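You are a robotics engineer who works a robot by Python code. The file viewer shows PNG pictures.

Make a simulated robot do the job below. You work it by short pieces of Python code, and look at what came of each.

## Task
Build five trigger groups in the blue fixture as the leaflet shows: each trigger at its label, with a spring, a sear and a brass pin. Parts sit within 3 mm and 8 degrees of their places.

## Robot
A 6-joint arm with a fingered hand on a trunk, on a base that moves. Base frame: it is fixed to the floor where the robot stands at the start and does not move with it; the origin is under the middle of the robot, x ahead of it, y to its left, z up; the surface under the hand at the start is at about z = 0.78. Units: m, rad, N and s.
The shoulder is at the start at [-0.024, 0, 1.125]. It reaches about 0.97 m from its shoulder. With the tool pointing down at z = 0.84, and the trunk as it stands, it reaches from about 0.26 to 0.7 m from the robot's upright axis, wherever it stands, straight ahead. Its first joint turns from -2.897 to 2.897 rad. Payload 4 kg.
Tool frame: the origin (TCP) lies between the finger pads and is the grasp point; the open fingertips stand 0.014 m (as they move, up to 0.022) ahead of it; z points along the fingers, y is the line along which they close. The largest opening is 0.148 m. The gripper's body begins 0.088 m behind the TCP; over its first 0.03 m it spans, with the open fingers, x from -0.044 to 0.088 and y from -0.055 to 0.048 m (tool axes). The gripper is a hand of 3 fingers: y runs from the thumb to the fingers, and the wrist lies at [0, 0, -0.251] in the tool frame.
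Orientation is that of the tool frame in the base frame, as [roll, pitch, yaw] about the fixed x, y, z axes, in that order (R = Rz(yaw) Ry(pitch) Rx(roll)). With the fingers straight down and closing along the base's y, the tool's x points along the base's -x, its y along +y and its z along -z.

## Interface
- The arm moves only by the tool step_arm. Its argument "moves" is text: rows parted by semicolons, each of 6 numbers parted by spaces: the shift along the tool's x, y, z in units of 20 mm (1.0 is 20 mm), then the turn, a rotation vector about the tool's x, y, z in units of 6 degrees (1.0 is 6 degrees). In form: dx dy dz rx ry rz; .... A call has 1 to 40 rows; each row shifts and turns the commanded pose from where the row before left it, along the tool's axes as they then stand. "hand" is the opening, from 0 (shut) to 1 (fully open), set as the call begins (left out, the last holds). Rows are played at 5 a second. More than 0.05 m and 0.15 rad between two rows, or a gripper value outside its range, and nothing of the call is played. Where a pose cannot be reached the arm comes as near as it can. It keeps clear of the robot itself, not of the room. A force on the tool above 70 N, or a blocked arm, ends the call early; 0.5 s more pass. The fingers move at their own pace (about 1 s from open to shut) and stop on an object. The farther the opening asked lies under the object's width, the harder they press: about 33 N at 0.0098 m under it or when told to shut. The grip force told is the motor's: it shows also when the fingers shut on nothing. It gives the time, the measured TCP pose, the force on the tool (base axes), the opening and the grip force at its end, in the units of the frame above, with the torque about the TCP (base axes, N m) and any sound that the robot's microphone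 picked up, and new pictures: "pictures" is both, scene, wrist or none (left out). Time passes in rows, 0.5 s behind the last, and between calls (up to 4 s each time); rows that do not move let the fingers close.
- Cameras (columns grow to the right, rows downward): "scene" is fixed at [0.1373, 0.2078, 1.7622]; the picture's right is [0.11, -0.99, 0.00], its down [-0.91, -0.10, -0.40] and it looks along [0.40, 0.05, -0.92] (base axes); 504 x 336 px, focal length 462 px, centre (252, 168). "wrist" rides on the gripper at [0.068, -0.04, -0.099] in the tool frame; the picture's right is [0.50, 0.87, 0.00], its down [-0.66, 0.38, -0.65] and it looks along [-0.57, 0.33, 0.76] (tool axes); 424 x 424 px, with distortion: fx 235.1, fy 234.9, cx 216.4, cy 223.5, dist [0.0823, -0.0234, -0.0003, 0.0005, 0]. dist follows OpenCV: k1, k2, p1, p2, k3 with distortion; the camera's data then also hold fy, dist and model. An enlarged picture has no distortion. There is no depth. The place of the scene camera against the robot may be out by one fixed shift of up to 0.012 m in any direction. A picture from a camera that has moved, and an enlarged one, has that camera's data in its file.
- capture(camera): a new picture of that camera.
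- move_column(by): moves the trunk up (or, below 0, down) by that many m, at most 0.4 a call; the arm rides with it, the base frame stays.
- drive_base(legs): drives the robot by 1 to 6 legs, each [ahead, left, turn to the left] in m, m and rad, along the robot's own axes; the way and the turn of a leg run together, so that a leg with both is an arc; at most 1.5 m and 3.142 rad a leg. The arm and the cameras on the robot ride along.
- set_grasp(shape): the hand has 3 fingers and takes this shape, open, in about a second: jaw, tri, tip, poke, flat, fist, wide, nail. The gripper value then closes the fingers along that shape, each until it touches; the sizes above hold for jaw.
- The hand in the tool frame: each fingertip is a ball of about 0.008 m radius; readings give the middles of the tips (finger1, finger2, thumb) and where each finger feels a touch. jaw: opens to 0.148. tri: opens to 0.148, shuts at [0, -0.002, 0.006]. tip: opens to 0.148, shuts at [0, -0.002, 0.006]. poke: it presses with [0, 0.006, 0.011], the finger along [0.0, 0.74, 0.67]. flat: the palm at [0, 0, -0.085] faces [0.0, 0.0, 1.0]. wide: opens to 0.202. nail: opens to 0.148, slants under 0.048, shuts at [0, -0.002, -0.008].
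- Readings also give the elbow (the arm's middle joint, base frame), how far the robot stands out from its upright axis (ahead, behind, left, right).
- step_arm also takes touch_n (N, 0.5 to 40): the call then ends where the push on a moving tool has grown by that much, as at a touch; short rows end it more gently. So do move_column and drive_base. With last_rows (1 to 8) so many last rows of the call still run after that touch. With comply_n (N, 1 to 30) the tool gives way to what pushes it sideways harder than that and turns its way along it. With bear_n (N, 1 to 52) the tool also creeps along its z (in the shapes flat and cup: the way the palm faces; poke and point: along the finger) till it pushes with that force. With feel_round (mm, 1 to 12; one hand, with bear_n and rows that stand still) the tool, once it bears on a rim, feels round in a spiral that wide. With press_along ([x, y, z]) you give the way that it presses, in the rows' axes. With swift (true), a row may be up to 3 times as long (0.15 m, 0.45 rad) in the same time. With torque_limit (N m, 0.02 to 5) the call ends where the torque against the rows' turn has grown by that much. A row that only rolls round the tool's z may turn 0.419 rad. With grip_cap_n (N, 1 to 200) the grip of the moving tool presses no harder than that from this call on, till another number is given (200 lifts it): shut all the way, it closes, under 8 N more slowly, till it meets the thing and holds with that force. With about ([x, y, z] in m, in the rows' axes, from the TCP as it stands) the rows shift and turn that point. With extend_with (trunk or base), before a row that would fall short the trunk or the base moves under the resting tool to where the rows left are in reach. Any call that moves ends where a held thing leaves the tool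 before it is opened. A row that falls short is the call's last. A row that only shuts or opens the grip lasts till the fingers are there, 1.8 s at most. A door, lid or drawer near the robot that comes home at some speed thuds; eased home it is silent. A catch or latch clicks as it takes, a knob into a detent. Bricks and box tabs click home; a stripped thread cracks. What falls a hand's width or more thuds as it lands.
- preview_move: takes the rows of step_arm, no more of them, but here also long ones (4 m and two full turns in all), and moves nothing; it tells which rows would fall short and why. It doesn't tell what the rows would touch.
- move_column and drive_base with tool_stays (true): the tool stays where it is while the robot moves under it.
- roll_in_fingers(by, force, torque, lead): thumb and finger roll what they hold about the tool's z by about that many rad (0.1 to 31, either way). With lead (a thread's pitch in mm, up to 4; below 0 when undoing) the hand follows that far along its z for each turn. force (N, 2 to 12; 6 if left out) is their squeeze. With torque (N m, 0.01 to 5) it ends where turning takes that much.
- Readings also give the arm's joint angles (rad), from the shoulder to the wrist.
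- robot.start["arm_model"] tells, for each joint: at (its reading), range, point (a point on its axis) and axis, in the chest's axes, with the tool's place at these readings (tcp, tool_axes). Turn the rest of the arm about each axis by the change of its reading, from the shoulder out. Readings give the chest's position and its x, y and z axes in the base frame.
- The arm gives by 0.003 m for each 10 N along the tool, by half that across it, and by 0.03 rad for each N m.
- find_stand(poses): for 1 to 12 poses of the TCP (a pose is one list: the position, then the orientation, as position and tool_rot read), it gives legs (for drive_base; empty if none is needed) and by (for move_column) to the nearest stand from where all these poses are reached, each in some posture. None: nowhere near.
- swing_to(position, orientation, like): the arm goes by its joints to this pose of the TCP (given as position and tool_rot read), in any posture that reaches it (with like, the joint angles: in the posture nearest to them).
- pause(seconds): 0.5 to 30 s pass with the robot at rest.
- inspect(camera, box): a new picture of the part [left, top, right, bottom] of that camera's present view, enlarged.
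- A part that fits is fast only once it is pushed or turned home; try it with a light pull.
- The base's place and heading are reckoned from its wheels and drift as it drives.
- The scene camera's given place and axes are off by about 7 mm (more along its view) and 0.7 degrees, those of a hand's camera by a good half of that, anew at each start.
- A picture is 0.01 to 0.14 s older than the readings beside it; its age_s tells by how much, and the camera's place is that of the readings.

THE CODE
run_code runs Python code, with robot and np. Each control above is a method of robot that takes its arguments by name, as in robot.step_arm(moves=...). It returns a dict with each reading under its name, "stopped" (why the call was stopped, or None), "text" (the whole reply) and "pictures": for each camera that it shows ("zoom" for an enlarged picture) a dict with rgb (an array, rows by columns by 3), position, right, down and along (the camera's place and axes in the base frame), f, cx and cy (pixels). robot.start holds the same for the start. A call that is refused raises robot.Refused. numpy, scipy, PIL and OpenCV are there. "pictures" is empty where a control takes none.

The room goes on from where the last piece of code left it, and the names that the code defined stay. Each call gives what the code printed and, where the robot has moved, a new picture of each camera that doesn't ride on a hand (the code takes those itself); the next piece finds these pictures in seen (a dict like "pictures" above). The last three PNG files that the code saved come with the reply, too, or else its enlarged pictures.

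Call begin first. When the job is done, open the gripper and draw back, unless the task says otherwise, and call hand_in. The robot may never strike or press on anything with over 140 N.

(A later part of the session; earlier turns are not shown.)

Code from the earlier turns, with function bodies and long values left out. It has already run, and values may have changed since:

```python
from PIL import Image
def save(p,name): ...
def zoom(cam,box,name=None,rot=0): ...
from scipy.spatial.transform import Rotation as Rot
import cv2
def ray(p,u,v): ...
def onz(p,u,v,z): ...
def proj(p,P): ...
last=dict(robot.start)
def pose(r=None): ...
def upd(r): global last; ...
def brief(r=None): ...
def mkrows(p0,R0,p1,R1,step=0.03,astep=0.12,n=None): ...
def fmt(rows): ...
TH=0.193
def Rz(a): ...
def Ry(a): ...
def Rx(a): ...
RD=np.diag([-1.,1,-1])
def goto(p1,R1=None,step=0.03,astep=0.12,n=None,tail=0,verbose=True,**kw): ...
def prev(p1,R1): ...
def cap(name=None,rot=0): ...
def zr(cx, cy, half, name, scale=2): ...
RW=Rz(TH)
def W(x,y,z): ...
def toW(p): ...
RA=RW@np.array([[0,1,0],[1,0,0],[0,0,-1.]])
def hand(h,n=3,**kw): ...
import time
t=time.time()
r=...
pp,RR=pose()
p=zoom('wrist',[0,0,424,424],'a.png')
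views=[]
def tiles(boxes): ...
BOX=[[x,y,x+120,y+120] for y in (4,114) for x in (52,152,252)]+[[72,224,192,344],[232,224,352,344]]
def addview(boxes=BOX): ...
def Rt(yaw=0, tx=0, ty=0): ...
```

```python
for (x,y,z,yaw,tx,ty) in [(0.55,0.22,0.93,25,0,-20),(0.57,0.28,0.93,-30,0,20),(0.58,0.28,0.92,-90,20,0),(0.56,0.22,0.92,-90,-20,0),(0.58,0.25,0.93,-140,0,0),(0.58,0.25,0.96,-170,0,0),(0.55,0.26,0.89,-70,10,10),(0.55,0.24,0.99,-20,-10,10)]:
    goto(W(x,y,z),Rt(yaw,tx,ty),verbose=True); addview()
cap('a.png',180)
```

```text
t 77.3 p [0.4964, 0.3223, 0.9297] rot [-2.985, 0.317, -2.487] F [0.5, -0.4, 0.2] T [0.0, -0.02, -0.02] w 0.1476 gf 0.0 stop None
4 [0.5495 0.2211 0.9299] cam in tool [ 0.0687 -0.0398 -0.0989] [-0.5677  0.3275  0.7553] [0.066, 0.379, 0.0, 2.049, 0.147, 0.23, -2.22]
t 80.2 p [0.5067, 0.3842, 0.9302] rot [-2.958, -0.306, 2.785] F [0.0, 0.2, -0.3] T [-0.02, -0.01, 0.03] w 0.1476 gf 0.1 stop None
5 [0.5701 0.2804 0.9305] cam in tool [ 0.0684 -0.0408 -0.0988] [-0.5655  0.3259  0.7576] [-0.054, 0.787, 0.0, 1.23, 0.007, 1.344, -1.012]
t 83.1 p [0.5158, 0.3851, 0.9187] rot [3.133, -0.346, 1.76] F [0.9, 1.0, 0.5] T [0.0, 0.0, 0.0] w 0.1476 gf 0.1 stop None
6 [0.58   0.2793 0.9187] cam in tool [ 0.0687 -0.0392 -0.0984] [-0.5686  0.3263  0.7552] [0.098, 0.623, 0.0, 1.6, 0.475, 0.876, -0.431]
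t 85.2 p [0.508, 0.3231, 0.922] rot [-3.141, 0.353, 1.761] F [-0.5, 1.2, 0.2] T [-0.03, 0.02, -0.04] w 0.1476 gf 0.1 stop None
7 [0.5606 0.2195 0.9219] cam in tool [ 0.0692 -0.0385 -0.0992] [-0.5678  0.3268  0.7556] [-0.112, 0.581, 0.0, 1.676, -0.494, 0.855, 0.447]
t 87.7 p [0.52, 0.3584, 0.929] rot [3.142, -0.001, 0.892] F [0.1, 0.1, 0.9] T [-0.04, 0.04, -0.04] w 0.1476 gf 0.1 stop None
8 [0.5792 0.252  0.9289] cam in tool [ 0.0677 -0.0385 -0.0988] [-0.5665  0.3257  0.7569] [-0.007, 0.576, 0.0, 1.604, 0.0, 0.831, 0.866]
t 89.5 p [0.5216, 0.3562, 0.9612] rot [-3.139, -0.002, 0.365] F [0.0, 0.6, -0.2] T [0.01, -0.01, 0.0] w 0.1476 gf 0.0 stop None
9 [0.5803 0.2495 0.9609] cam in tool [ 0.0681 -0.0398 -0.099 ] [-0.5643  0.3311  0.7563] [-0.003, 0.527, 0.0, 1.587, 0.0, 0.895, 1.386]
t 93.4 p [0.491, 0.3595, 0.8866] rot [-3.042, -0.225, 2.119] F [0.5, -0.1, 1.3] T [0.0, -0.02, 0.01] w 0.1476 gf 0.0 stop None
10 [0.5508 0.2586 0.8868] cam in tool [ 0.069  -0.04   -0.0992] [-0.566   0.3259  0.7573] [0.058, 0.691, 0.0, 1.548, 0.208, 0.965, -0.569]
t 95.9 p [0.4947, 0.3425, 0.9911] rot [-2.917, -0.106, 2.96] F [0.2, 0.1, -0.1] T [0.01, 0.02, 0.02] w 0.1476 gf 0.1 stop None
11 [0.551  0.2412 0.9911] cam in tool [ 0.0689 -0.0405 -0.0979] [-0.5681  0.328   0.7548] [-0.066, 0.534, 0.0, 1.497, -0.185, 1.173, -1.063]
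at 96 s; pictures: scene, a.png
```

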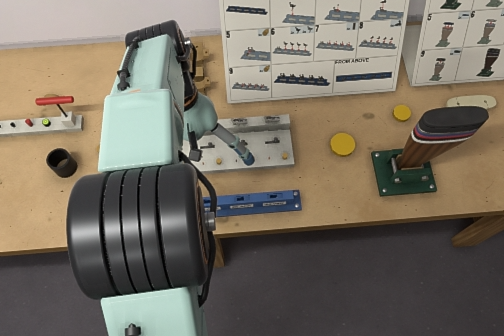

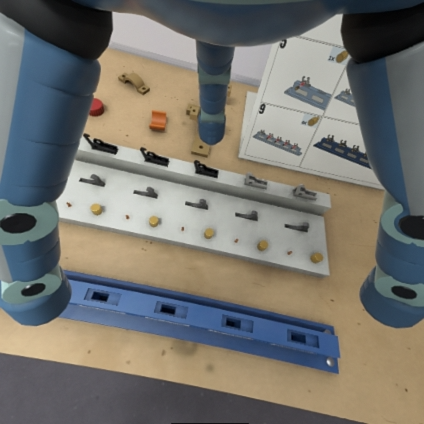

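```python
def camR(p): 
    M=np.array([p['right'],p['down'],p['along']],float).T
    U,_,Vt=np.linalg.svd(M); return U@Vt
def Kof(p): return np.array([[p['f'],0,p['cx']],[0,p['f'],p['cy']],[0,0,1.]])
X0,X1,Y0,Y1,RES=0.42,0.80,-0.02,0.52,0.0003
def rect(v,z=0.78):
    Hh=int((X1-X0)/RES);Ww=int((Y1-Y0)/RES)
    out=np.zeros((Hh,Ww,3),np.uint8);mask=np.zeros((Hh,Ww),np.uint8)
    # pixel (c,r)-> work (X1-r*RES, Y1-c*RES, z)
    A=np.array([[0,-RES,X1],[-RES,0,Y1],[0,0,z]])
    for t in v['tiles']:
        C=np.array(t['position']);Rc=camR(t)
        M=RW@A-np.outer(C,[0,0,1])
        H=Kof(t)@Rc.T@M
        im=cv2.warpPerspective(np.asarray(t['rgb']).astype(np.uint8),H,(Ww,Hh),flags=cv2.INTER_LINEAR|cv2.WARP_INVERSE_MAP)
        m=cv2.warpPerspective(np.full((424,424),255,np.uint8),H,(Ww,Hh),flags=cv2.INTER_NEAREST|cv2.WARP_INVERSE_MAP)
        rr,cc=np.mgrid[:Hh,:Ww]; m[(H[2,0]*cc+H[2,1]*rr+H[2,2])<=0]=0
        m=cv2.erode(m,np.ones((3,3),np.uint8))
        out[m>0]=im[m>0];mask|=m
    return out,mask
for v in views: v['rect'],v['mask']=rect(v)
Image.fromarray(views[1]['rect']).resize((1200,844)).save('a.png');Image.fromarray(views[11]['rect']).resize((1200,844)).save('b.png')
```

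```text
at 96 s; pictures: a.png, b.png
```

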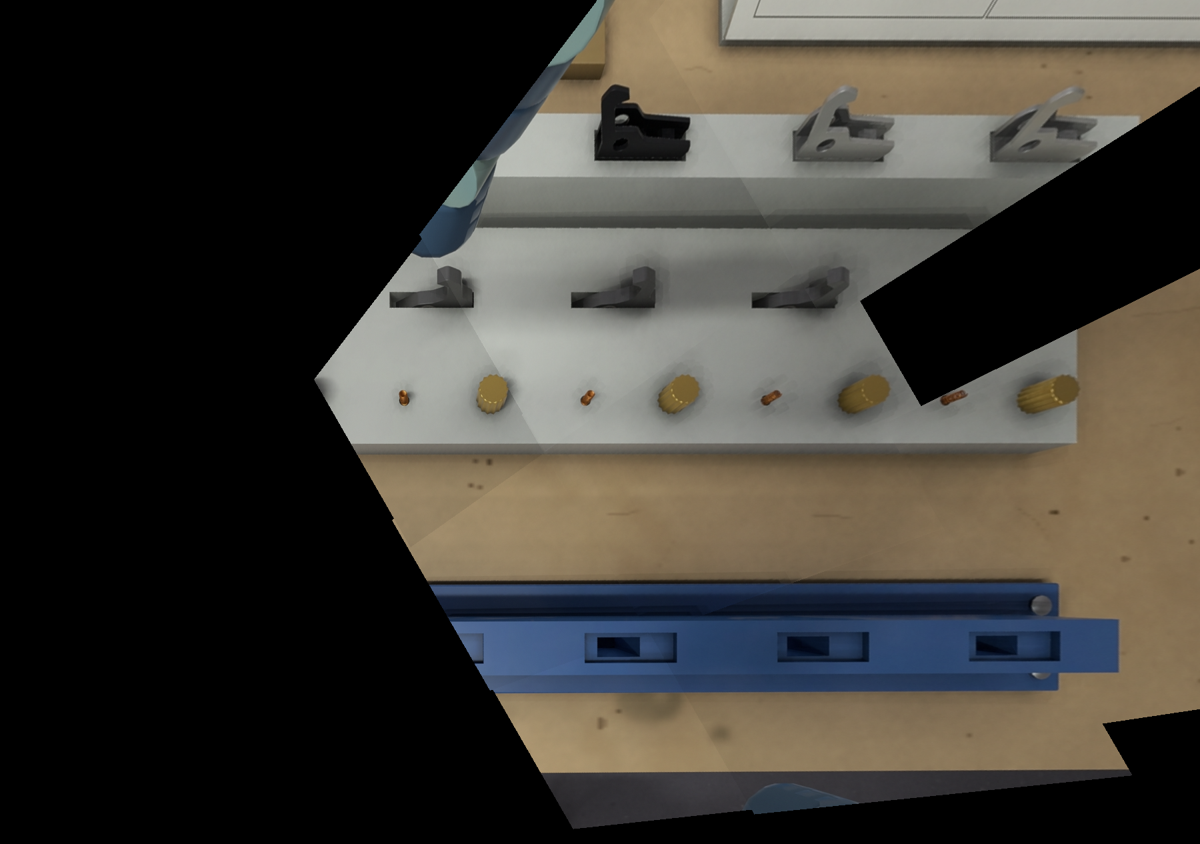

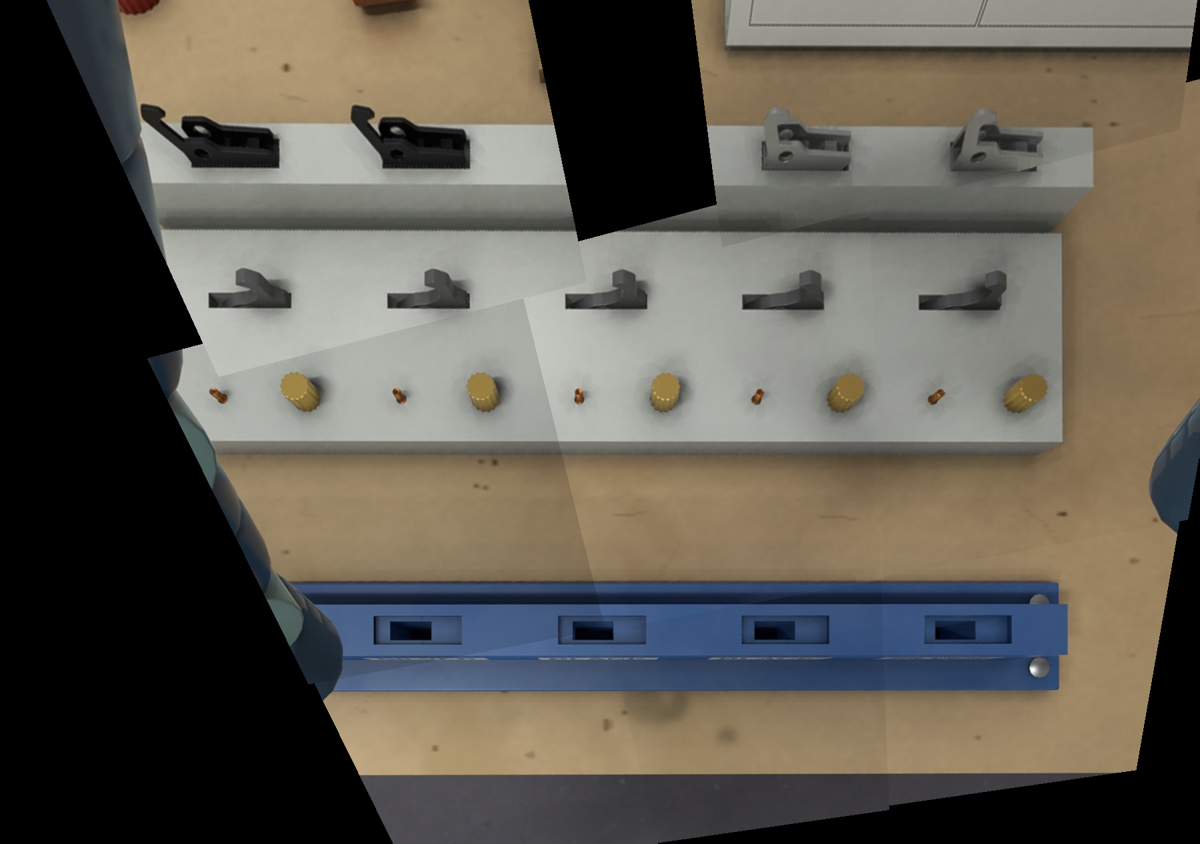

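```python
from scipy import ndimage as ndi
from scipy.optimize import least_squares
def blobs(v):
    im=v['rect'].astype(float); g=np.log(im.mean(2)+5)
    wood=((im[...,0]>im[...,1]*1.08)&(im[...,1]>im[...,2]*1.1)&(im[...,0]<im[...,2]*2.1)&(v['mask']>0))
    wood=ndi.binary_closing(wood,iterations=2)
    wood=ndi.binary_erosion(wood,iterations=14)
    d=ndi.gaussian_filter(g,8)-ndi.gaussian_filter(g,2.5)
    mx=(d==ndi.maximum_filter(d,9))&(d>0.035)&wood
    out=[]
    for r,c in zip(*np.nonzero(mx)):
        Hs=np.array([[d[r+1,c]-2*d[r,c]+d[r-1,c],(d[r+1,c+1]-d[r+1,c-1]-d[r-1,c+1]+d[r-1,c-1])/4],[0,d[r,c+1]-2*d[r,c]+d[r,c-1]]]);Hs[1,0]=Hs[0,1]
        ev=np.linalg.eigvalsh(-Hs)
        if ev[0]<0.3*ev[1]: continue
        o=-np.linalg.solve(Hs,[(d[r+1,c]-d[r-1,c])/2,(d[r,c+1]-d[r,c-1])/2])
        out.append([X1-(r+o[0])*RES,Y1-(c+o[1])*RES,d[r,c]])
    return np.array(out)
for v in views: v['b']=blobs(v); print(len(v['b']),end=' ')
import matplotlib; matplotlib.use('Agg'); import matplotlib.pyplot as plt
plt.figure(figsize=(12,9))
for i,v in enumerate(views):
    if len(v['b']): plt.scatter(-v['b'][:,1],v['b'][:,0],s=v['b'][:,2]*100,label=str(i))
plt.legend();plt.axis('equal');plt.savefig('a.png');plt.close()
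```

```text
17 13 13 20 12 14 13 8 11 13 8 21 Traceback (most recent call last):
  File "code15", line 19, in <module>
    import matplotlib; matplotlib.use('Agg'); import matplotlib.pyplot as plt
    ^^^^^^^^^^^^^^^^^
ModuleNotFoundError: No module named 'matplotlib'
at 96 s; pictures: none, as the robot has not moved
```

```python
from PIL import ImageDraw
img=Image.new('RGB',(1200,844),'white');dr=ImageDraw.Draw(img)
for i,v in enumerate(views):
    for x,y,s in v['b']:
        dr.text(((Y1-y)/0.00045,(X1-x)/0.00045),'%x'%i,fill=(0,0,0) if s>0.08 else (255,0,0))
img.save('a.png')
```

```text
at 96 s; pictures: a.png
```

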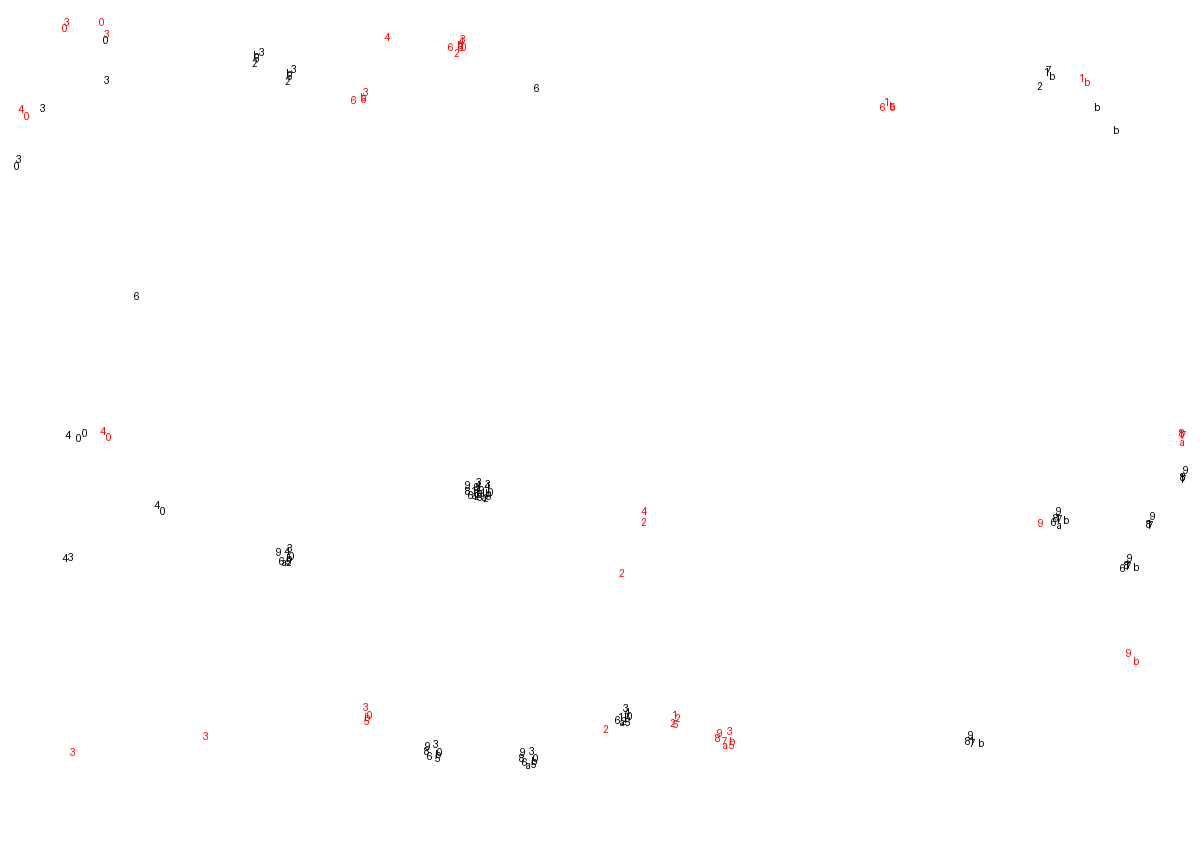

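```python
from scipy.cluster.hierarchy import fclusterdata
obs=[]
for i,v in enumerate(views):
    t=v['tiles'][0]; C=np.array(t['position']);Rc=camR(t); v['C']=C;v['Rc']=Rc
    for x,y,s in v['b']:
        q=Rc.T@(W(x,y,0.78)-C); obs.append((i,q[0]/q[2],q[1]/q[2],x,y,s))
obs=np.array(obs)
CT=np.array([0.0683,-0.0397,-0.0987])
RCT=Rot.from_matrix(np.array([v['R'].T@v['Rc'] for v in views])).mean().as_matrix(); print(RCT)
def campose(v,he,mode):
    if mode=='cam': C,Rc=v['C'],v['Rc']
    else: C,Rc=v['p']+v['R']@CT,v['R']@RCT
    return C+Rc@he[:3],Rc@Rot.from_rotvec(he[3:6]).as_matrix()
def fit(o,lab,mode,free=False,he0=np.zeros(6)):
    n=lab.max()+1; P0=np.array([o[lab==k,3:5].mean(0) for k in range(n)])
    vi=o[:,0].astype(int)
    def f(x):
        he=x[:6];z=x[6];P=np.c_[x[7:7+2*n].reshape(-1,2),np.full(n,z)]@RW.T
        d=x[7+2*n:].reshape(-1,6)
        res=np.zeros((len(o),2))
        for i,v in enumerate(views):
            C,Rc=campose(v,he,mode)
            if free: C=C+d[i,:3];Rc=Rot.from_rotvec(d[i,3:]).as_matrix()@Rc
            m=vi==i; q=(P[lab[m]]-C)@Rc; res[m]=(q[:,:2]/q[:,2:]-o[m,1:3])*800
        return np.r_[res.ravel(),(d/np.array([.001]*3+[.003]*3)).ravel()*0.4] if free else res.ravel()
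    x0=np.r_[he0,0.78,P0.ravel(),np.zeros(6*len(views) if free else 0)]
    s=least_squares(f,x0,loss='soft_l1',f_scale=1.0,x_scale=0.001)
    e=np.linalg.norm(s.fun[:2*len(o)].reshape(-1,2),axis=1)
    print(mode,free,'he',s.x[:3]*1000,np.degrees(s.x[3:6]),'z',s.x[6],'median px',np.median(e),'90%',np.percentile(e,90))
    return s,n
def clus(o,xy,t):
    lab=fclusterdata(xy,t,criterion='distance',method='complete')
    keep=np.array([ (lab==l).sum()>=3 and len(set(o[lab==l,0]))==(lab==l).sum() for l in lab])
    _,l2=np.unique(lab[keep],return_inverse=True); return o[keep],l2
o,lab=clus(obs,obs[:,3:5],0.010); print(len(o),lab.max()+1)
s1,n=fit(o,lab,'cam'); s2,n=fit(o,lab,'tcp'); s3,n=fit(o,lab,'cam',True)
print(s3.x[7+2*n:].reshape(-1,6)*1000)
s4,n=fit(o,lab,'tcp',True)
print(s4.x[7+2*n:].reshape(-1,6)*1000)
```

```text
[[ 0.5001 -0.6551 -0.5663]
 [ 0.8659  0.3784  0.327 ]
 [ 0.0001 -0.654   0.7565]]
104 19
cam False he [ 4.1184  2.9999 -0.366 ] [-0.1225 -0.2322 -0.5747] z 0.7832661258699611 median px 1.376238564518777 90% 3.221787316246195
tcp False he [ 4.6422  1.4404 -0.9235] [-0.2175 -0.3612 -0.2937] z 0.7794870185731195 median px 1.2785364900552425 90% 2.3858232331693743
cam True he [ 3.981   2.1472 -0.328 ] [-0.2035 -0.245  -0.4611] z 0.7821149327595683 median px 0.10886068495802903 90% 0.2995443533925874
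[[ 0.169   0.2829  0.1717  0.7852 -0.0321 -0.4006]
 [-1.2113  0.4531  0.1477  0.3003  0.2798 -0.2203]
 [ 0.3705  0.0145  1.1165 -0.4273 -1.6205 -0.0528]
 [-0.0587 -0.8357 -0.4063  0.9222  0.7557  1.63  ]
 [ 0.5723  0.0405 -0.337  -1.1875  0.2386  0.0967]
 [ 0.1721  0.1393 -0.8614  0.6535 -1.2013 -0.4568]
 [ 0.1151 -0.0948  0.5959  0.4846  0.4737 -0.814 ]
 [-0.5113 -0.35   -0.0856  0.9794  0.1185  1.2368]
 [ 0.4019 -0.086   0.1624  1.4669  0.1243  0.7056]
 [-0.3229 -0.2468 -0.6029  0.515   0.3481 -2.4989]
 [ 0.2764  0.1226  0.0107  0.0425 -0.3107  1.1266]
 [-0.0813  0.5338  0.1309 -1.5832 -0.2653 -0.5521]]
tcp True he [ 4.6754  1.5074 -0.9931] [-0.2157 -0.3648 -0.2988] z 0.779960266221493 median px 0.10393738905372196 90% 0.30939615189513364
[[ 0.3007  0.7418 -0.6426 -0.8095 -0.3966  1.0486]
 [-0.8852  0.1728  0.5157  1.359   0.9705  1.7672]
 [ 0.3491 -0.2274 -1.0554  1.107   1.332  -0.3492]
 [ 0.0264 -0.0155 -0.2923  2.2097  0.5858 -0.1232]
 [ 0.0687 -0.3283  0.0536 -0.1452 -0.2846 -0.6884]
 [ 0.4103 -0.5914 -0.4706  0.6931  0.6379 -1.4383]
 [ 0.5211  0.3016  0.3755 -2.2881  0.1701 -0.4532]
 [-0.0865  0.6306  0.1387 -0.3089 -0.9208  0.2024]
 [ 0.5206 -0.8765  0.1268  1.3006  0.4198 -0.5069]
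 [-0.4973  0.0656  0.248  -0.5636 -0.5522  1.4187]
 [-0.2172  0.3089  0.426   0.8433  0.685  -0.2267]
 [-0.552  -0.1969  0.4949 -0.8621 -1.9662 -0.2104]]
at 96 s; pictures: none, as the robot has not moved
```

```python
def avgpose(C,Rc,p,R):
    return (C+p+R@CT)/2, Rot.from_matrix(np.array([Rc,R@RCT])).mean().as_matrix()
for v in views:
    t=v['tiles'][0]; v['C'],v['Rc']=avgpose(np.array(t['position']),camR(t),v['p'],v['R'])
s5,n=fit(o,lab,'cam',True); HE=s5.x[:6].copy(); ZT=s5.x[6]
d=s5.x[7+2*n:].reshape(-1,6); print(d.std(0)*1000)
SPECK=np.c_[s5.x[7:7+2*n].reshape(-1,2),np.full(n,ZT)]
# everything from here on is in the work frame
for i,v in enumerate(views):
    C,Rc=campose(v,HE,'cam'); v['Cw']=RW.T@(C+d[i,:3]); v['Rw']=RW.T@Rot.from_rotvec(d[i,3:]).as_matrix()@Rc
CT2=CT+RCT@HE[:3]; RCT2=RCT@Rot.from_rotvec(HE[3:]).as_matrix(); print(CT2)
def sample(v,P,interp=cv2.INTER_CUBIC):
    # P: (...,3) work points -> rgb, mask
    q=(P-v['Cw'])@v['Rw']; x=q[...,0]/q[...,2];y=q[...,1]/q[...,2]
    out=np.zeros(P.shape[:-1]+(3,),np.float32);m=np.zeros(P.shape[:-1],bool)
    for t in sorted(v['tiles'],key=lambda t:t['f']):
        u=(t['f']*x+t['cx']+OFF).astype(np.float32);w=(t['f']*y+t['cy']+OFF).astype(np.float32)
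        h_,w_=t['rgb'].shape[:2]
        k=(u>1)&(u<w_-2)&(w>1)&(w<h_-2)&(q[...,2]>0)
        if k.any():
            im=cv2.remap(np.asarray(t['rgb']).astype(np.float32),u,w,interp)
            out[k]=im[k];m|=k
    return out,m
OFF=0.0
def plane(o,eu,ev,nu,nv,res):
    rr,cc=np.mgrid[:nv,:nu]
    return np.array(o)+cc[...,None]*res*np.array(eu)+rr[...,None]*res*np.array(ev)
def top(v,x0,x1,y0,y1,z,res=0.0001):
    return sample(v,plane([x1,y1,z],[0,-1,0],[-1,0,0],int(round((y1-y0)/res)),int(round((x1-x0)/res)),res))
def zsweep(box,zs,vs=None):
    best=[]
    for z in zs:
        G=[]
        for v in (vs or views):
            im,m=top(v,*box,z,0.0002)
            if m.all():
                g=ndi.gaussian_gradient_magnitude(np.log(im.mean(2).clip(1)+10),1.2); g=(g-g.mean())/g.std(); G.append(g)
        best.append(np.mean(np.mean(G,0)**2) if len(G)>2 else 0)
    best=np.array(best);k=best.argmax(); print(box,'z',zs[k],best[k],len(G))
zsweep((0.50,0.522,0.21,0.26),np.arange(0.79,0.83,0.0005))
zsweep((0.655,0.675,0.21,0.27),np.arange(0.78,0.81,0.0005))
zsweep((0.70,0.735,0.21,0.27),np.arange(0.79,0.83,0.0005))
```

```text
cam True he [ 4.3297  1.8308 -0.6666] [-0.2101 -0.3054 -0.3795] z 0.7810468804874113 median px 0.10070614219655387 90% 0.3012897519248718
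[0.4226 0.2832 0.3145 0.8163 0.4637 0.5679]
[ 0.0696 -0.0355 -0.1004]
(0.5, 0.522, 0.21, 0.26) z 0.8219999999999965 0.5500748 11
(0.655, 0.675, 0.21, 0.27) z 0.7989999999999979 0.6415026 8
(0.7, 0.735, 0.21, 0.27) z 0.8259999999999961 0.54621154 5
at 96 s; pictures: none, as the robot has not moved
```

```python
OFF=-0.5
o2=o.copy(); o2[:,1:3]+=0.5/850
s5,n=fit(o2,lab,'cam',True); HE=s5.x[:6].copy(); ZT=s5.x[6]; d=s5.x[7+2*n:].reshape(-1,6)
SPECK=np.c_[s5.x[7:7+2*n].reshape(-1,2),np.full(n,ZT)]
for i,v in enumerate(views):
    C,Rc=campose(v,HE,'cam'); v['Cw']=RW.T@(C+d[i,:3]); v['Rw']=RW.T@Rot.from_rotvec(d[i,3:]).as_matrix()@Rc
CT2=CT+RCT@HE[:3]; RCT2=RCT@Rot.from_rotvec(HE[3:]).as_matrix()
def med(box,z,res,vs=None):
    A=[]
    for v in (vs or views):
        im,m=top(v,*box,z,res); im[~m]=np.nan; A.append(im)
    import warnings
    with warnings.catch_warnings():
        warnings.simplefilter('ignore'); return np.nan_to_num(np.nanmedian(A,0))
def grid(im,u0,v0,res,step=0.005,lab=2,su=-1,sv=-1,gamma=1.0,lines=False):
    im=(255*(np.clip(im,0,255)/255)**gamma).astype(np.uint8)
    I=Image.fromarray(im);dr=ImageDraw.Draw(I,'RGBA');h,w=im.shape[:2]
    us=np.arange(np.ceil(min(u0,u0+su*w*res)/step),np.floor(max(u0,u0+su*w*res)/step)+1)
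    vs=np.arange(np.ceil(min(v0,v0+sv*h*res)/step),np.floor(max(v0,v0+sv*h*res)/step)+1)
    for k in us:
        c=(k*step-u0)/res*su; dr.line([c,0,c,h if lines else 8],fill=(255,0,0,70 if lines else 255))
        if k%lab==0: dr.text((c+2,8),'%g'%round(k*step*1000,1),fill=(255,255,0))
    for k in vs:
        r=(k*step-v0)/res*sv; dr.line([0,r,w if lines else 8,r],fill=(255,0,0,70 if lines else 255))
        if k%lab==0: dr.text((10,r-5),'%g'%round(k*step*1000,1),fill=(255,255,0))
    return I
def stack(ims,name,horizontal=False):
    if horizontal:
        I=Image.new('RGB',(sum(i.width for i in ims),max(i.height for i in ims)));x=0
        for i in ims: I.paste(i,(x,0));x+=i.width
    else:
        I=Image.new('RGB',(max(i.width for i in ims),sum(i.height for i in ims)));y=0
        for i in ims: I.paste(i,(0,y));y+=i.height
    if name: I.save(name)
    return I
res=0.0003
stack([grid(med((0.695,0.745,0.04,0.45),0.826,res),0.45,0.745,res),grid(med((0.60,0.69,0.04,0.45),0.799,res),0.45,0.69,res),grid(med((0.485,0.535,0.04,0.45),0.822,res),0.45,0.535,res)],'a.png')
```

```text
cam True he [ 4.1875  1.7456 -0.6271] [-0.1875 -0.2993 -0.4161] z 0.781030214976094 median px 0.09690482242905761 90% 0.3134826823146449
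at 96 s; pictures: a.png
```

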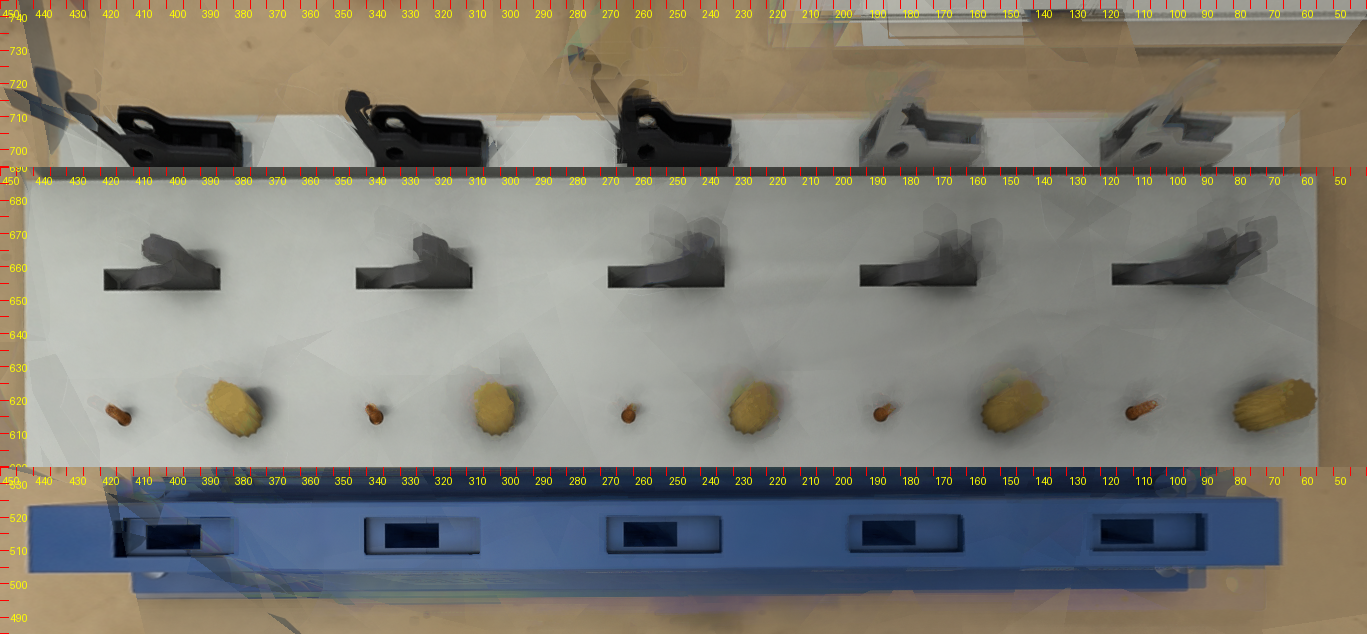

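```python
zs=np.arange(0.81,0.835,0.00025)
zsweep((0.506,0.524,0.234,0.240),zs)
zsweep((0.5115,0.5175,0.247,0.253),zs)
zsweep((0.5115,0.5175,0.263,0.269),zs)
zsweep((0.500,0.506,0.20,0.30),zs)
zsweep((0.522,0.528,0.20,0.30),zs)
zsweep((0.650,0.662,0.266,0.275),np.arange(0.79,0.81,0.00025))
zsweep((0.650,0.662,0.191,0.199),np.arange(0.79,0.81,0.00025))
zsweep((0.686,0.692,0.20,0.30),zs)
res=0.0001
stack([stack([grid(top(views[i],0.50,0.53,0.225,0.285,0.824,res)[0],0.285,0.53,res,gamma=0.7) for i in r],None,True) for r in ((1,3),(6,7),(9,10))],'a.png')
```

```text
(0.506, 0.524, 0.234, 0.24) z 0.8244999999999985 0.76570684 12
(0.5115, 0.5175, 0.247, 0.253) z 0.8234999999999986 0.26796672 12
(0.5115, 0.5175, 0.263, 0.269) z 0.8222499999999987 0.57698786 11
(0.5, 0.506, 0.2, 0.3) z 0.8244999999999985 0.54724544 10
(0.522, 0.528, 0.2, 0.3) z 0.8247499999999984 0.5797908 11
(0.65, 0.662, 0.266, 0.275) z 0.7987499999999991 0.9326562 10
(0.65, 0.662, 0.191, 0.199) z 0.7987499999999991 0.9183086 10
(0.686, 0.692, 0.2, 0.3) z 0.819999999999999 0.6983656 5
at 96 s; pictures: a.png
```

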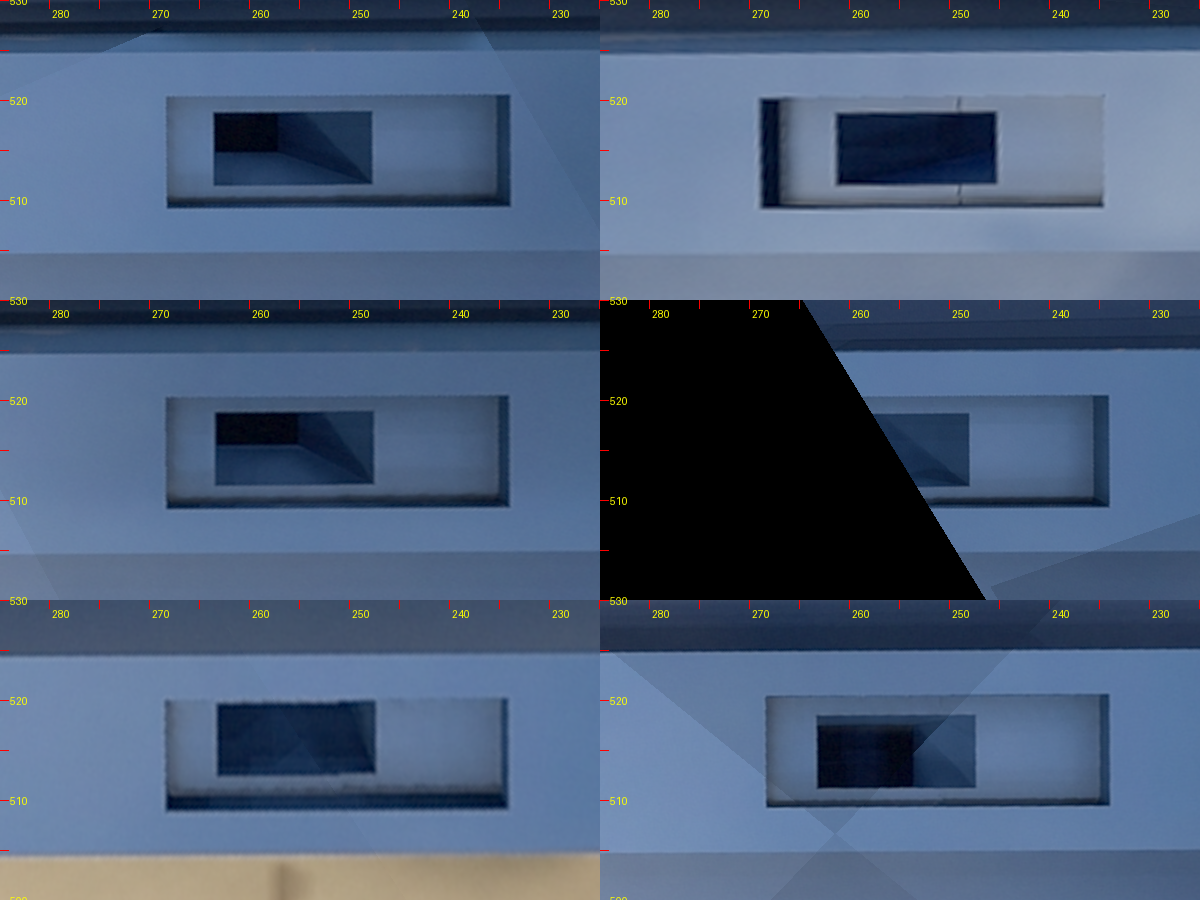

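```python
res=0.0001
stack([stack([grid(top(views[i],0.685,0.715,0.225,0.285,0.820,res)[0],0.285,0.715,res,gamma=0.6) for i in (1,10)],None,True),
stack([grid(top(views[i],0.645,0.675,0.225,0.285,0.7987,res)[0],0.285,0.675,res,gamma=0.8) for i in (1,10)],None,True),
stack([grid(top(views[i],0.59,0.63,0.215,0.275,0.7987,res)[0],0.275,0.63,res,gamma=0.8) for i in (1,10)],None,True)],'a.png')
res=0.0003
stack([grid(med((0.67,0.72,0.04,0.47),0.820,res),0.47,0.72,res),grid(med((0.585,0.69,0.04,0.47),0.7987,res),0.47,0.69,res),grid(med((0.485,0.535,0.04,0.47),0.8247,res),0.47,0.535,res),grid(med((0.48,0.55,0.04,0.47),0.787,res),0.47,0.55,res)],'b.png')
```

```text
at 96 s; pictures: a.png, b.png
```

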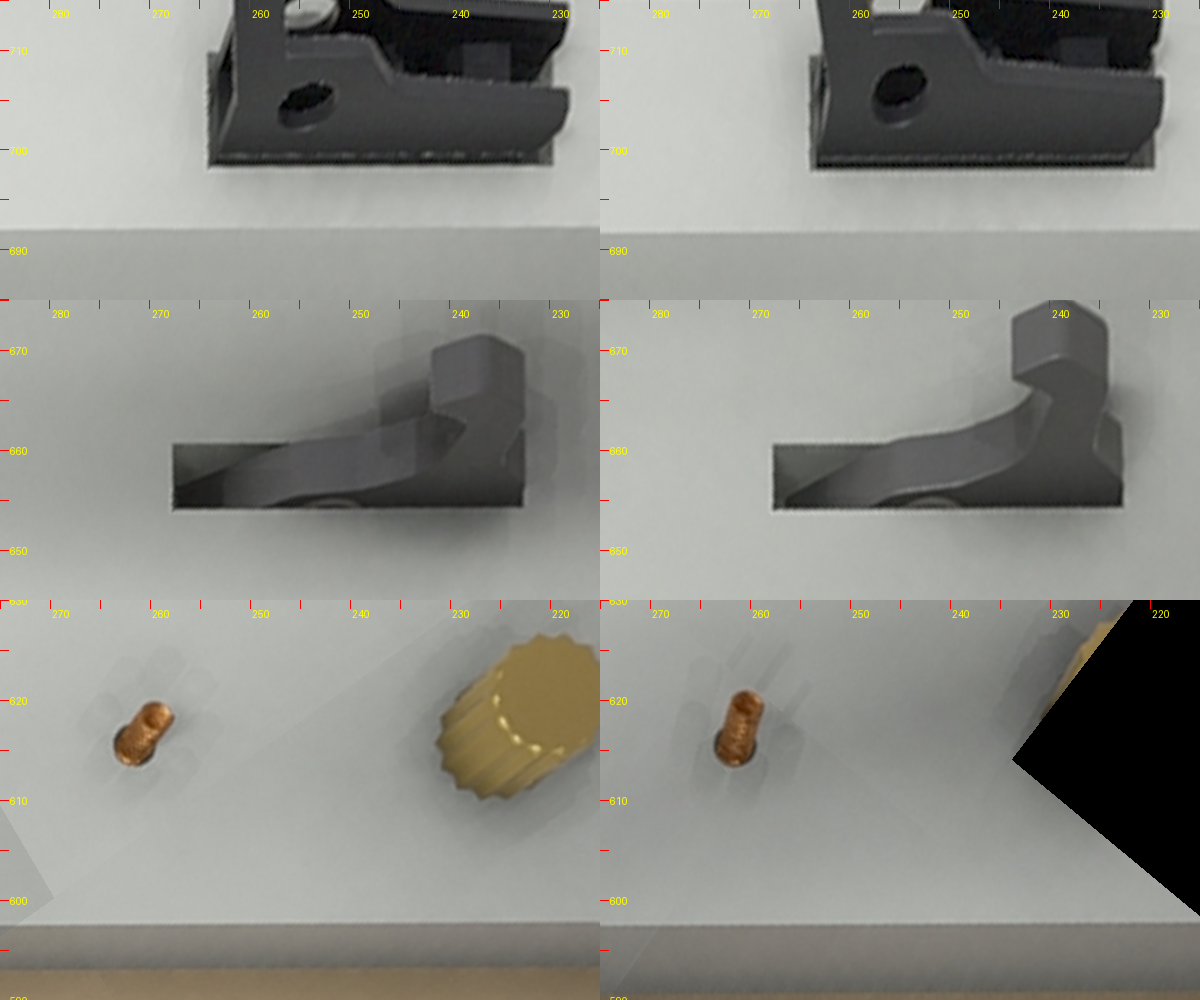

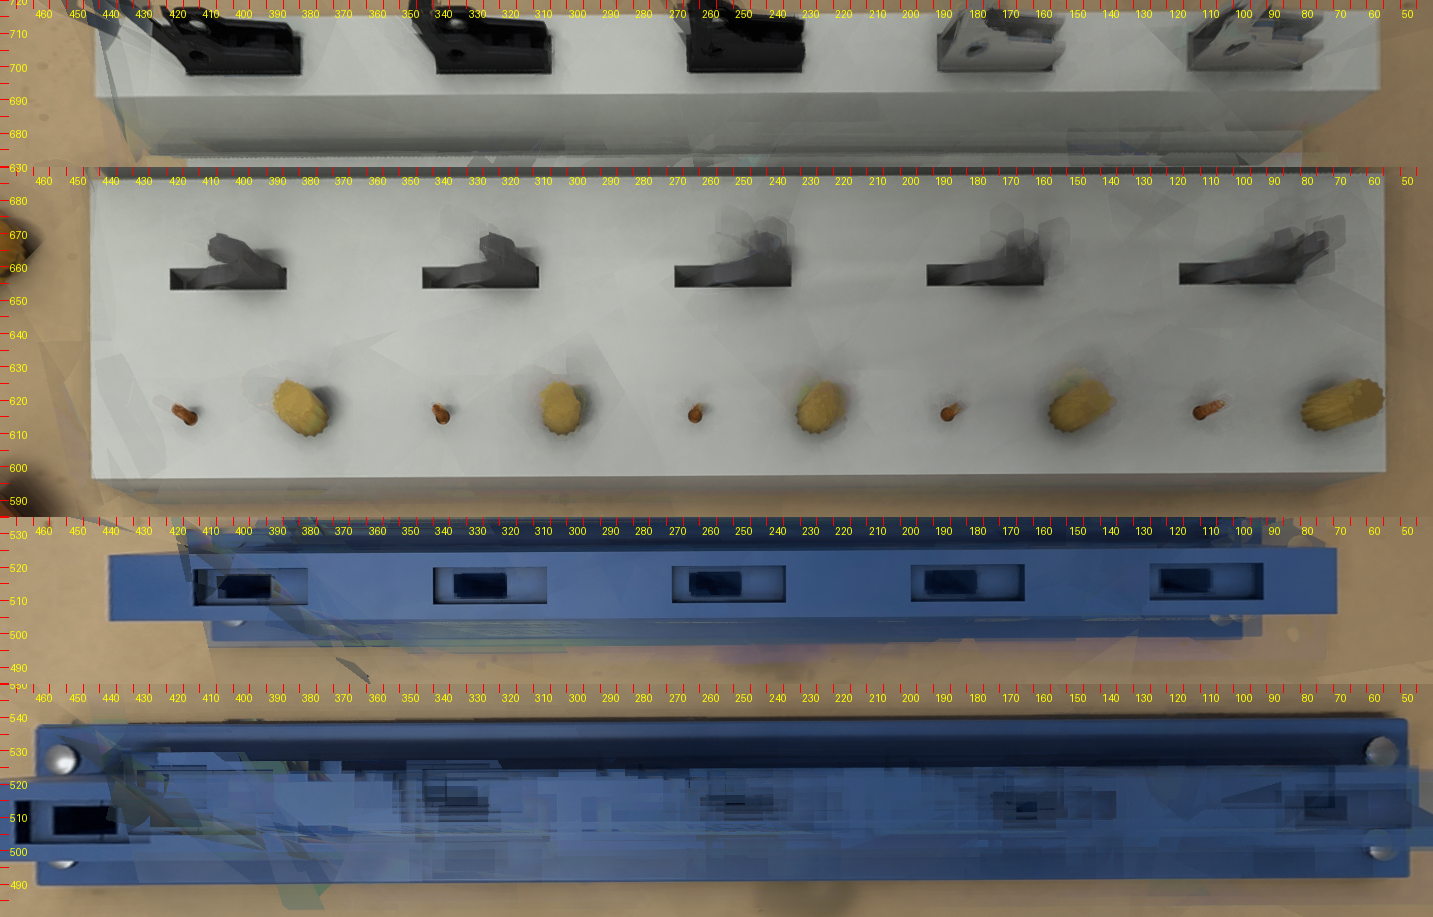

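```python
M=dict(fx=.5148,fy=.2511,fyaw=.0053,fz=.8247,fp=.0716,pL=.01715,pW=.0056,bW=.010,bY1=.186,bY0=-.182,ffz=.8222,sY1=.0122,sY0=-.0035,sW=.0036,
 tx=.6574,ty=.2501,tyaw=.0053,tz=.7987,tp=.0756,qL=.0175,qW=.0032,tF=-.0598,tY1=.1925,tY0=-.1955,sz=.820,sF=.0345,sB=.0585,gX=.0465,gY=-.0032)
def edges(M,ds=0.002):
    E=[]
    def seg(F,a,b,n,pol,g,cnt):
        a=np.array(a,float);b=np.array(b,float)
        s=(np.arange(cnt)+0.5)/cnt*0.9+0.05
        P=a+s[:,None]*(b-a); t=(b-a)/np.linalg.norm(b-a)
        E.append(np.c_[P@F[0].T+F[1],np.tile(F[0]@t,(cnt,1)),np.tile(F[0]@np.array(n,float),(cnt,1)),np.full(cnt,pol),np.full(cnt,g)])
    def rectE(F,x0,x1,y0,y1,z,pol,g,nl,ns,which='FBLR'):
        if 'F' in which: seg(F,[x0,y0,z],[x0,y1,z],[-1,0,0],pol,g,nl)
        if 'B' in which: seg(F,[x1,y0,z],[x1,y1,z],[1,0,0],pol,g,nl)
        if 'L' in which: seg(F,[x0,y1,z],[x1,y1,z],[0,1,0],pol,g,ns)
        if 'R' in which: seg(F,[x0,y0,z],[x1,y0,z],[0,-1,0],pol,g,ns)
    F=(Rz(M['fyaw']),np.array([M['fx'],M['fy'],0]))
    rectE(F,-M['bW'],M['bW'],M['bY0'],M['bY1'],M['fz'],0,0,120,12)
    for k in range(5):
        y=(2-k)*M['fp']
        rectE(F,-M['pW'],M['pW'],y-M['pL'],y+M['pL'],M['fz'],1,10+k,14,10)
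        rectE(F,-M['sW'],M['sW'],y+M['sY0'],y+M['sY1'],M['ffz'],1,20+k,8,6)
    T=(Rz(M['tyaw']),np.array([M['tx'],M['ty'],0]))
    rectE(T,M['tF'],0.03,M['tY0'],M['tY1'],M['tz'],-1,1,120,30,'FLR')
    rectE(T,M['sF'],M['sB'],M['tY0'],M['tY1'],M['sz'],-1,2,120,10)
    for k in range(5):
        y=(2-k)*M['tp']
        rectE(T,-M['qW'],M['qW'],y-M['qL'],y+M['qL'],M['tz'],1,30+k,14,8,'FLR')
        seg(T,[M['qW'],y+0.011,M['tz']],[M['qW'],y+M['qL'],M['tz']],[1,0,0],1,30+k,4)
        rectE(T,M['gX']-M['pW'],M['gX']-M['pW']+0.003,y+M['gY']-M['pL'],y+M['gY']+M['pL'],M['sz'],1,40+k,14,3,'FLR')
    return np.vstack(E)
def measure(v,E,rng=0.0008,thr=0.10):
    # returns indices, camera-frame rays
    s=np.linspace(-rng-0.0003,rng+0.0003,int(2*(rng+0.0003)/0.00004)+1); ds=s[1]-s[0]
    acc=0;mm=True
    for a in (-0.0003,0,0.0003):
        im,m=sample(v,E[:,None,:3]+s[None,:,None]*E[:,None,6:9]+a*E[:,None,3:6],cv2.INTER_LINEAR); acc=acc+im/3; mm=mm&m
    ok=mm.all(1)
    g=ndi.gaussian_filter1d(acc,0.00012/ds,axis=1,order=1,mode='nearest')/ds*0.0004
    mag=np.linalg.norm(g,axis=2)/np.sqrt(3)/(acc.mean((1,2))[:,None]+15)
    sg=np.sign(g.mean(2)); pol=E[:,9:10]
    mag=np.where((pol==0)|(sg==pol),mag,0)
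    k=mag.argmax(1); i=np.arange(len(E)); ok&=(np.abs(s[k])<rng)&(mag[i,k]>thr)
    k=k.clip(1,len(s)-2); a,b,c=mag[i,k-1],mag[i,k],mag[i,k+1]
    off=s[k]+ds*0.5*(a-c)/np.minimum(a-2*b+c,-1e-9)
    X=E[:,:3]+off[:,None]*E[:,6:9]; q=(X-v['Cw'])@v['Rw']; q/=np.linalg.norm(q,axis=1)[:,None]+1e-12
    return np.nonzero(ok)[0],q[ok]
def eres(E,idx,q,C,R):
    m=np.cross(E[idx,3:6],E[idx,:3]-C); m/=np.linalg.norm(m,axis=1)[:,None]
    return np.sum(m*(q@R.T),1)*800
from scipy.sparse import lil_matrix
def jointfit(vs,rng=0.0008,keys=None):
    global M,HE,CT2,RCT2
    keys=keys or list(M); E=edges(M); ms=[measure(v,E,rng) for v in vs]; nk=len(keys)
    def poses(x): return [(v['Cw']+d[:3],Rot.from_rotvec(d[3:]).as_matrix()@v['Rw']) for v,d in zip(vs,x[nk+6:].reshape(-1,6))]
    def f(x):
        Mx=dict(M);Mx.update(zip(keys,x[:nk]));E=edges(Mx);he=x[nk:nk+6];out=[]
        for v,(C,R),(idx,q) in zip(vs,poses(x),ms):
            e=eres(E,idx,q,C,R)/0.5; out.append(np.sign(e)*np.sqrt(np.log1p(e*e))*0.7)
            C0,R0=campose(v,he,'cam')
            out.append((C-RW.T@C0)/0.0004); out.append(Rot.from_matrix(R@(RW.T@R0).T).as_rotvec()/0.001)
        return np.concatenate(out)
    x0=np.r_[[M[k] for k in keys],HE,np.zeros(6*len(vs))]
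    N=sum(len(m[0])+6 for m in ms); Sp=lil_matrix((N,len(x0)));r=0
    for j,m in enumerate(ms):
        n=len(m[0])+6; Sp[r:r+n,:nk+6]=1; Sp[r:r+n,nk+6+6*j:nk+12+6*j]=1; r+=n
    x=x0.copy()
    from scipy.optimize._numdiff import approx_derivative,group_columns
    grp=group_columns(Sp.tocsc())
    for it in range(12):
        r0=f(x); J=approx_derivative(f,x,method='2-point',abs_step=1e-7,f0=r0,sparsity=(Sp,grp)).toarray()
        H=J.T@J; dx=-np.linalg.solve(H+np.eye(len(x))*1e4,J.T@r0)
        a=1
        while a>0.01 and (f(x+a*dx)**2).sum()>(r0**2).sum(): a/=2
        x=x+a*dx
        if np.abs(a*dx).max()<3e-6: break
    P=poses(x); M.update(zip(keys,x[:nk])); HE=x[nk:nk+6].copy()
    CT2=CT+RCT@HE[:3]; RCT2=RCT@Rot.from_rotvec(HE[3:]).as_matrix()
    E=edges(M)
    for v,(C,R) in zip(vs,P): v['Cw'],v['Rw']=C,R
    print('n',[len(m[0]) for m in ms],'med px',[round(float(np.median(np.abs(eres(E,*m,v['Cw'],v['Rw'])))),2) for v,m in zip(vs,ms)])
    print({k:round(float(x)*1000,2) for k,x in M.items()},'HE',HE[:3]*1000,np.degrees(HE[3:]))
t=time.time(); jointfit(views); jointfit(views,0.0005); print(time.time()-t)
```

```text
n [799, 762, 796, 848, 794, 822, 850, 575, 648, 700, 718, 990] med px [0.04, 0.04, 0.06, 0.08, 0.06, 0.09, 0.04, 0.08, 0.07, 0.06, 0.04, 0.09]
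{'fx': 515.0, 'fy': 251.53, 'fyaw': 3.97, 'fz': 824.76, 'fp': 71.6, 'pL': 17.13, 'pW': 5.58, 'bW': 9.97, 'bY1': 185.52, 'bY0': -182.37, 'ffz': 821.77, 'sY1': 11.56, 'sY0': -4.52, 'sW': 3.7, 'tx': 657.18, 'ty': 250.12, 'tyaw': 3.89, 'tz': 798.98, 'tp': 75.57, 'qL': 17.5, 'qW': 3.27, 'tF': -59.67, 'tY1': 192.52, 'tY0': -195.27, 'sz': 818.96, 'sF': 35.69, 'sB': 59.59, 'gX': 47.39, 'gY': -3.74} HE [ 4.2644  1.7177 -0.4475] [-0.19   -0.3492 -0.3446]
n [829, 768, 799, 884, 815, 855, 855, 573, 631, 717, 721, 963] med px [0.05, 0.04, 0.06, 0.08, 0.06, 0.09, 0.04, 0.08, 0.07, 0.07, 0.04, 0.08]
{'fx': 515.0, 'fy': 251.53, 'fyaw': 3.89, 'fz': 824.74, 'fp': 71.6, 'pL': 17.13, 'pW': 5.58, 'bW': 9.96, 'bY1': 185.54, 'bY0': -182.38, 'ffz': 821.7, 'sY1': 11.56, 'sY0': -4.56, 'sW': 3.7, 'tx': 657.18, 'ty': 250.11, 'tyaw': 3.8, 'tz': 798.95, 'tp': 75.57, 'qL': 17.5, 'qW': 3.27, 'tF': -59.67, 'tY1': 192.53, 'tY0': -195.27, 'sz': 818.83, 'sF': 35.78, 'sB': 59.69, 'gX': 47.48, 'gY': -3.76} HE [ 4.2586  1.7149 -0.4314] [-0.1882 -0.3495 -0.3387]
13.46640944480896
at 96 s; pictures: none, as the robot has not moved
```

```python
dy=M['fyaw']; Q=Rz(-dy); TH+=dy; RW=Rz(TH)
for v in views: v['Cw']=Q@v['Cw']; v['Rw']=Q@v['Rw']
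for a,b,c in (('fx','fy','fyaw'),('tx','ty','tyaw')):
    M[a],M[b],_=Q@np.array([M[a],M[b],0]); M[c]-=dy
def RT(yaw=0,tx=0,ty=0): return Rx(np.radians(tx))@Ry(np.radians(ty))@Rz(np.radians(yaw))@RD
est=[None]
def wpose():
    if est[0] is not None: return est[0]
    p,R=pose(); return RW.T@p,RW.T@R
def run(rows,**kw):
    for i in range(0,len(rows),40):
        r=upd(robot.step_arm(moves=fmt(rows[i:i+40]),**kw))
        if r['stopped']: break
    return r
def wb(r=None):
    r=r or last; p,R=pose(r)
    print('t',r.get('clock'),'pW',np.round(toW(p)*1000,1),'F',np.round(toW(r.get('mean force',r['force'])),2),'T',np.round(toW(r['torque']),2),'w',r['width'],'gf',r['gripper_force'],'stop',r['stopped'], {k:r[k] for k in r if 'touch' in k or 'sound' in k or 'feel' in k})
def mv(p1,R1=None,step=0.03,astep=0.12,n=None,tail=0,v=True,**kw):
    p0,R0=wpose(); p1=np.array(p1,float)
    if R1 is None: R1=R0
    r=run(mkrows(p0,R0,p1,R1,step,astep,n)+[np.zeros(6)]*tail,**kw)
    est[0]=None if r['stopped'] else (p1,R1)
    if v or r['stopped']: wb()
    return r
def rel(d,**kw): return mv(wpose()[0]+np.array(d)/1000,**kw)
def wprev(p1,R1): return prev(RW@np.array(p1),RW@R1)
LB=[[60,2,220,162],[204,2,364,162],[132,130,292,290]]
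def box_at(v,P,half=35):
    q=(np.array(P)-v['Cw'])@v['Rw']; x,y=q[:2]/q[2]; r2=x*x+y*y; s=1+0.0823*r2-0.0234*r2*r2
    u=np.clip(235.1*x*s+216.4,half,424-half); w=np.clip(234.9*y*s+223.5,half,424-half)
    return [int(u-half),int(w-half),int(u-half)+2*half,int(w-half)+2*half]
def locate(v,E=None,rngs=(0.002,0.0008,0.0004),verbose=True):
    E=edges(M) if E is None else E
    C0,R0=v['Cw'].copy(),v['Rw'].copy(); x=np.zeros(6)
    for rng in rngs:
        idx,q=measure(v,E,rng)
        for sc in (rng*2000,0.4):
            def f(x): return np.r_[eres(E,idx,q,C0+x[:3],Rot.from_rotvec(x[3:]).as_matrix()@R0)/sc*0.7,x[:3]/0.0006*0.5,x[3:]/0.0012*0.5]
            s=least_squares(f,x,loss='cauchy',x_scale=1e-3); x=s.x
        v['Cw'],v['Rw']=C0+x[:3],Rot.from_rotvec(x[3:]).as_matrix()@R0
    e=np.abs(eres(E,idx,q,v['Cw'],v['Rw'])); v['q']=(len(e),float(np.mean(e<0.5)))
    v['Rt']=v['Rw']@RCT2.T; v['pt']=v['Cw']-v['Rt']@CT2
    return x
def look(at=(),half=35,boxes=None,loc=True,verbose=True,keep=False):
    r=upd(robot.pause(seconds=0.5)); p,R=pose()
    T=tiles(LB if boxes is None else boxes); t=T[0]
    v=dict(p=p,R=R,tiles=T); v['C'],v['Rc']=avgpose(np.array(t['position']),camR(t),p,R)
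    C,Rc=campose(v,HE,'cam'); v['Cw'],v['Rw']=RW.T@C,RW.T@Rc
    for P in at: T.append(zoom('wrist',box_at(v,P,half)))
    v['Rt']=v['Rw']@RCT2.T; v['pt']=v['Cw']-v['Rt']@CT2
    if loc:
        x=locate(v); old=wpose()
        if verbose: print('look: TCP',np.round(v['pt']*1000,2),'vs est',np.round((v['pt']-old[0])*1000,2),np.round(Rot.from_matrix(v['Rt']@old[1].T).as_rotvec()*1000,1),'corr',np.round(x*1000,1),'edges',v['q'])
        est[0]=(v['pt'].copy(),v['Rt'].copy())
    if keep: views.append(v)
    return v
def timg(t,scale=2,rot=180,gamma=1.0):
    a=(255*(np.asarray(t['rgb'])/255.)**gamma).astype(np.uint8)
    im=Image.fromarray(a).rotate(rot); return im.resize((int(im.width*scale),int(im.height*scale)),Image.LANCZOS)
def FP(k): return np.array([M['fx'],M['fy']+(2-k)*M['fp'],M['fz']])   # fixture pocket centre (top)
def TG(k): return np.array([M['tx']+M['gX'],M['ty']+(2-k)*M['tp']+M['gY'],M['sz']])
def TS(k): return np.array([M['tx'],M['ty']+(2-k)*M['tp'],M['tz']])
print(FP(0),TG(0),TS(0),TG(3))
mv([0.60,0.18,0.93],RT(-30,0,-20))
mv([0.655,0.17,0.89],RT(-30,0,-30))
va=look([TG(3)+[0,0,0.01],TS(3)+[0,0,0.005],TS(3)+[-0.042,-0.006,0.005]],boxes=BOX,keep=True)
timg(va['tiles'][-3]).save('a.png');timg(va['tiles'][-2]).save('b.png');timg(va['tiles'][-1]).save('c.png')
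```

```text
[0.516  0.3927 0.8247] [0.7056 0.3949 0.8188] [0.6581 0.3987 0.799 ] [0.7056 0.1682 0.8188]
t 97.8 pW [599.9 178.6 933.4] F [ 0.49 -0.1   0.1 ] T [0.02 0.01 0.  ] w 0.1476 gf 0.0 stop None {}
t 98.8 pW [654.1 167.8 893.6] F [ 0.06  0.29 -0.1 ] T [0.01 0.01 0.01] w 0.1476 gf 0.1 stop None {}
look: TCP [653.42 169.9  894.21] vs est [-1.58 -0.1   4.21] [-6.  -1.3  5. ] corr [ 0.   0.5 -0.3 -1.4  0.6 -0.9] edges (262, 0.9885496183206107)
at 99 s; pictures: scene, a.png, b.png, c.png
```

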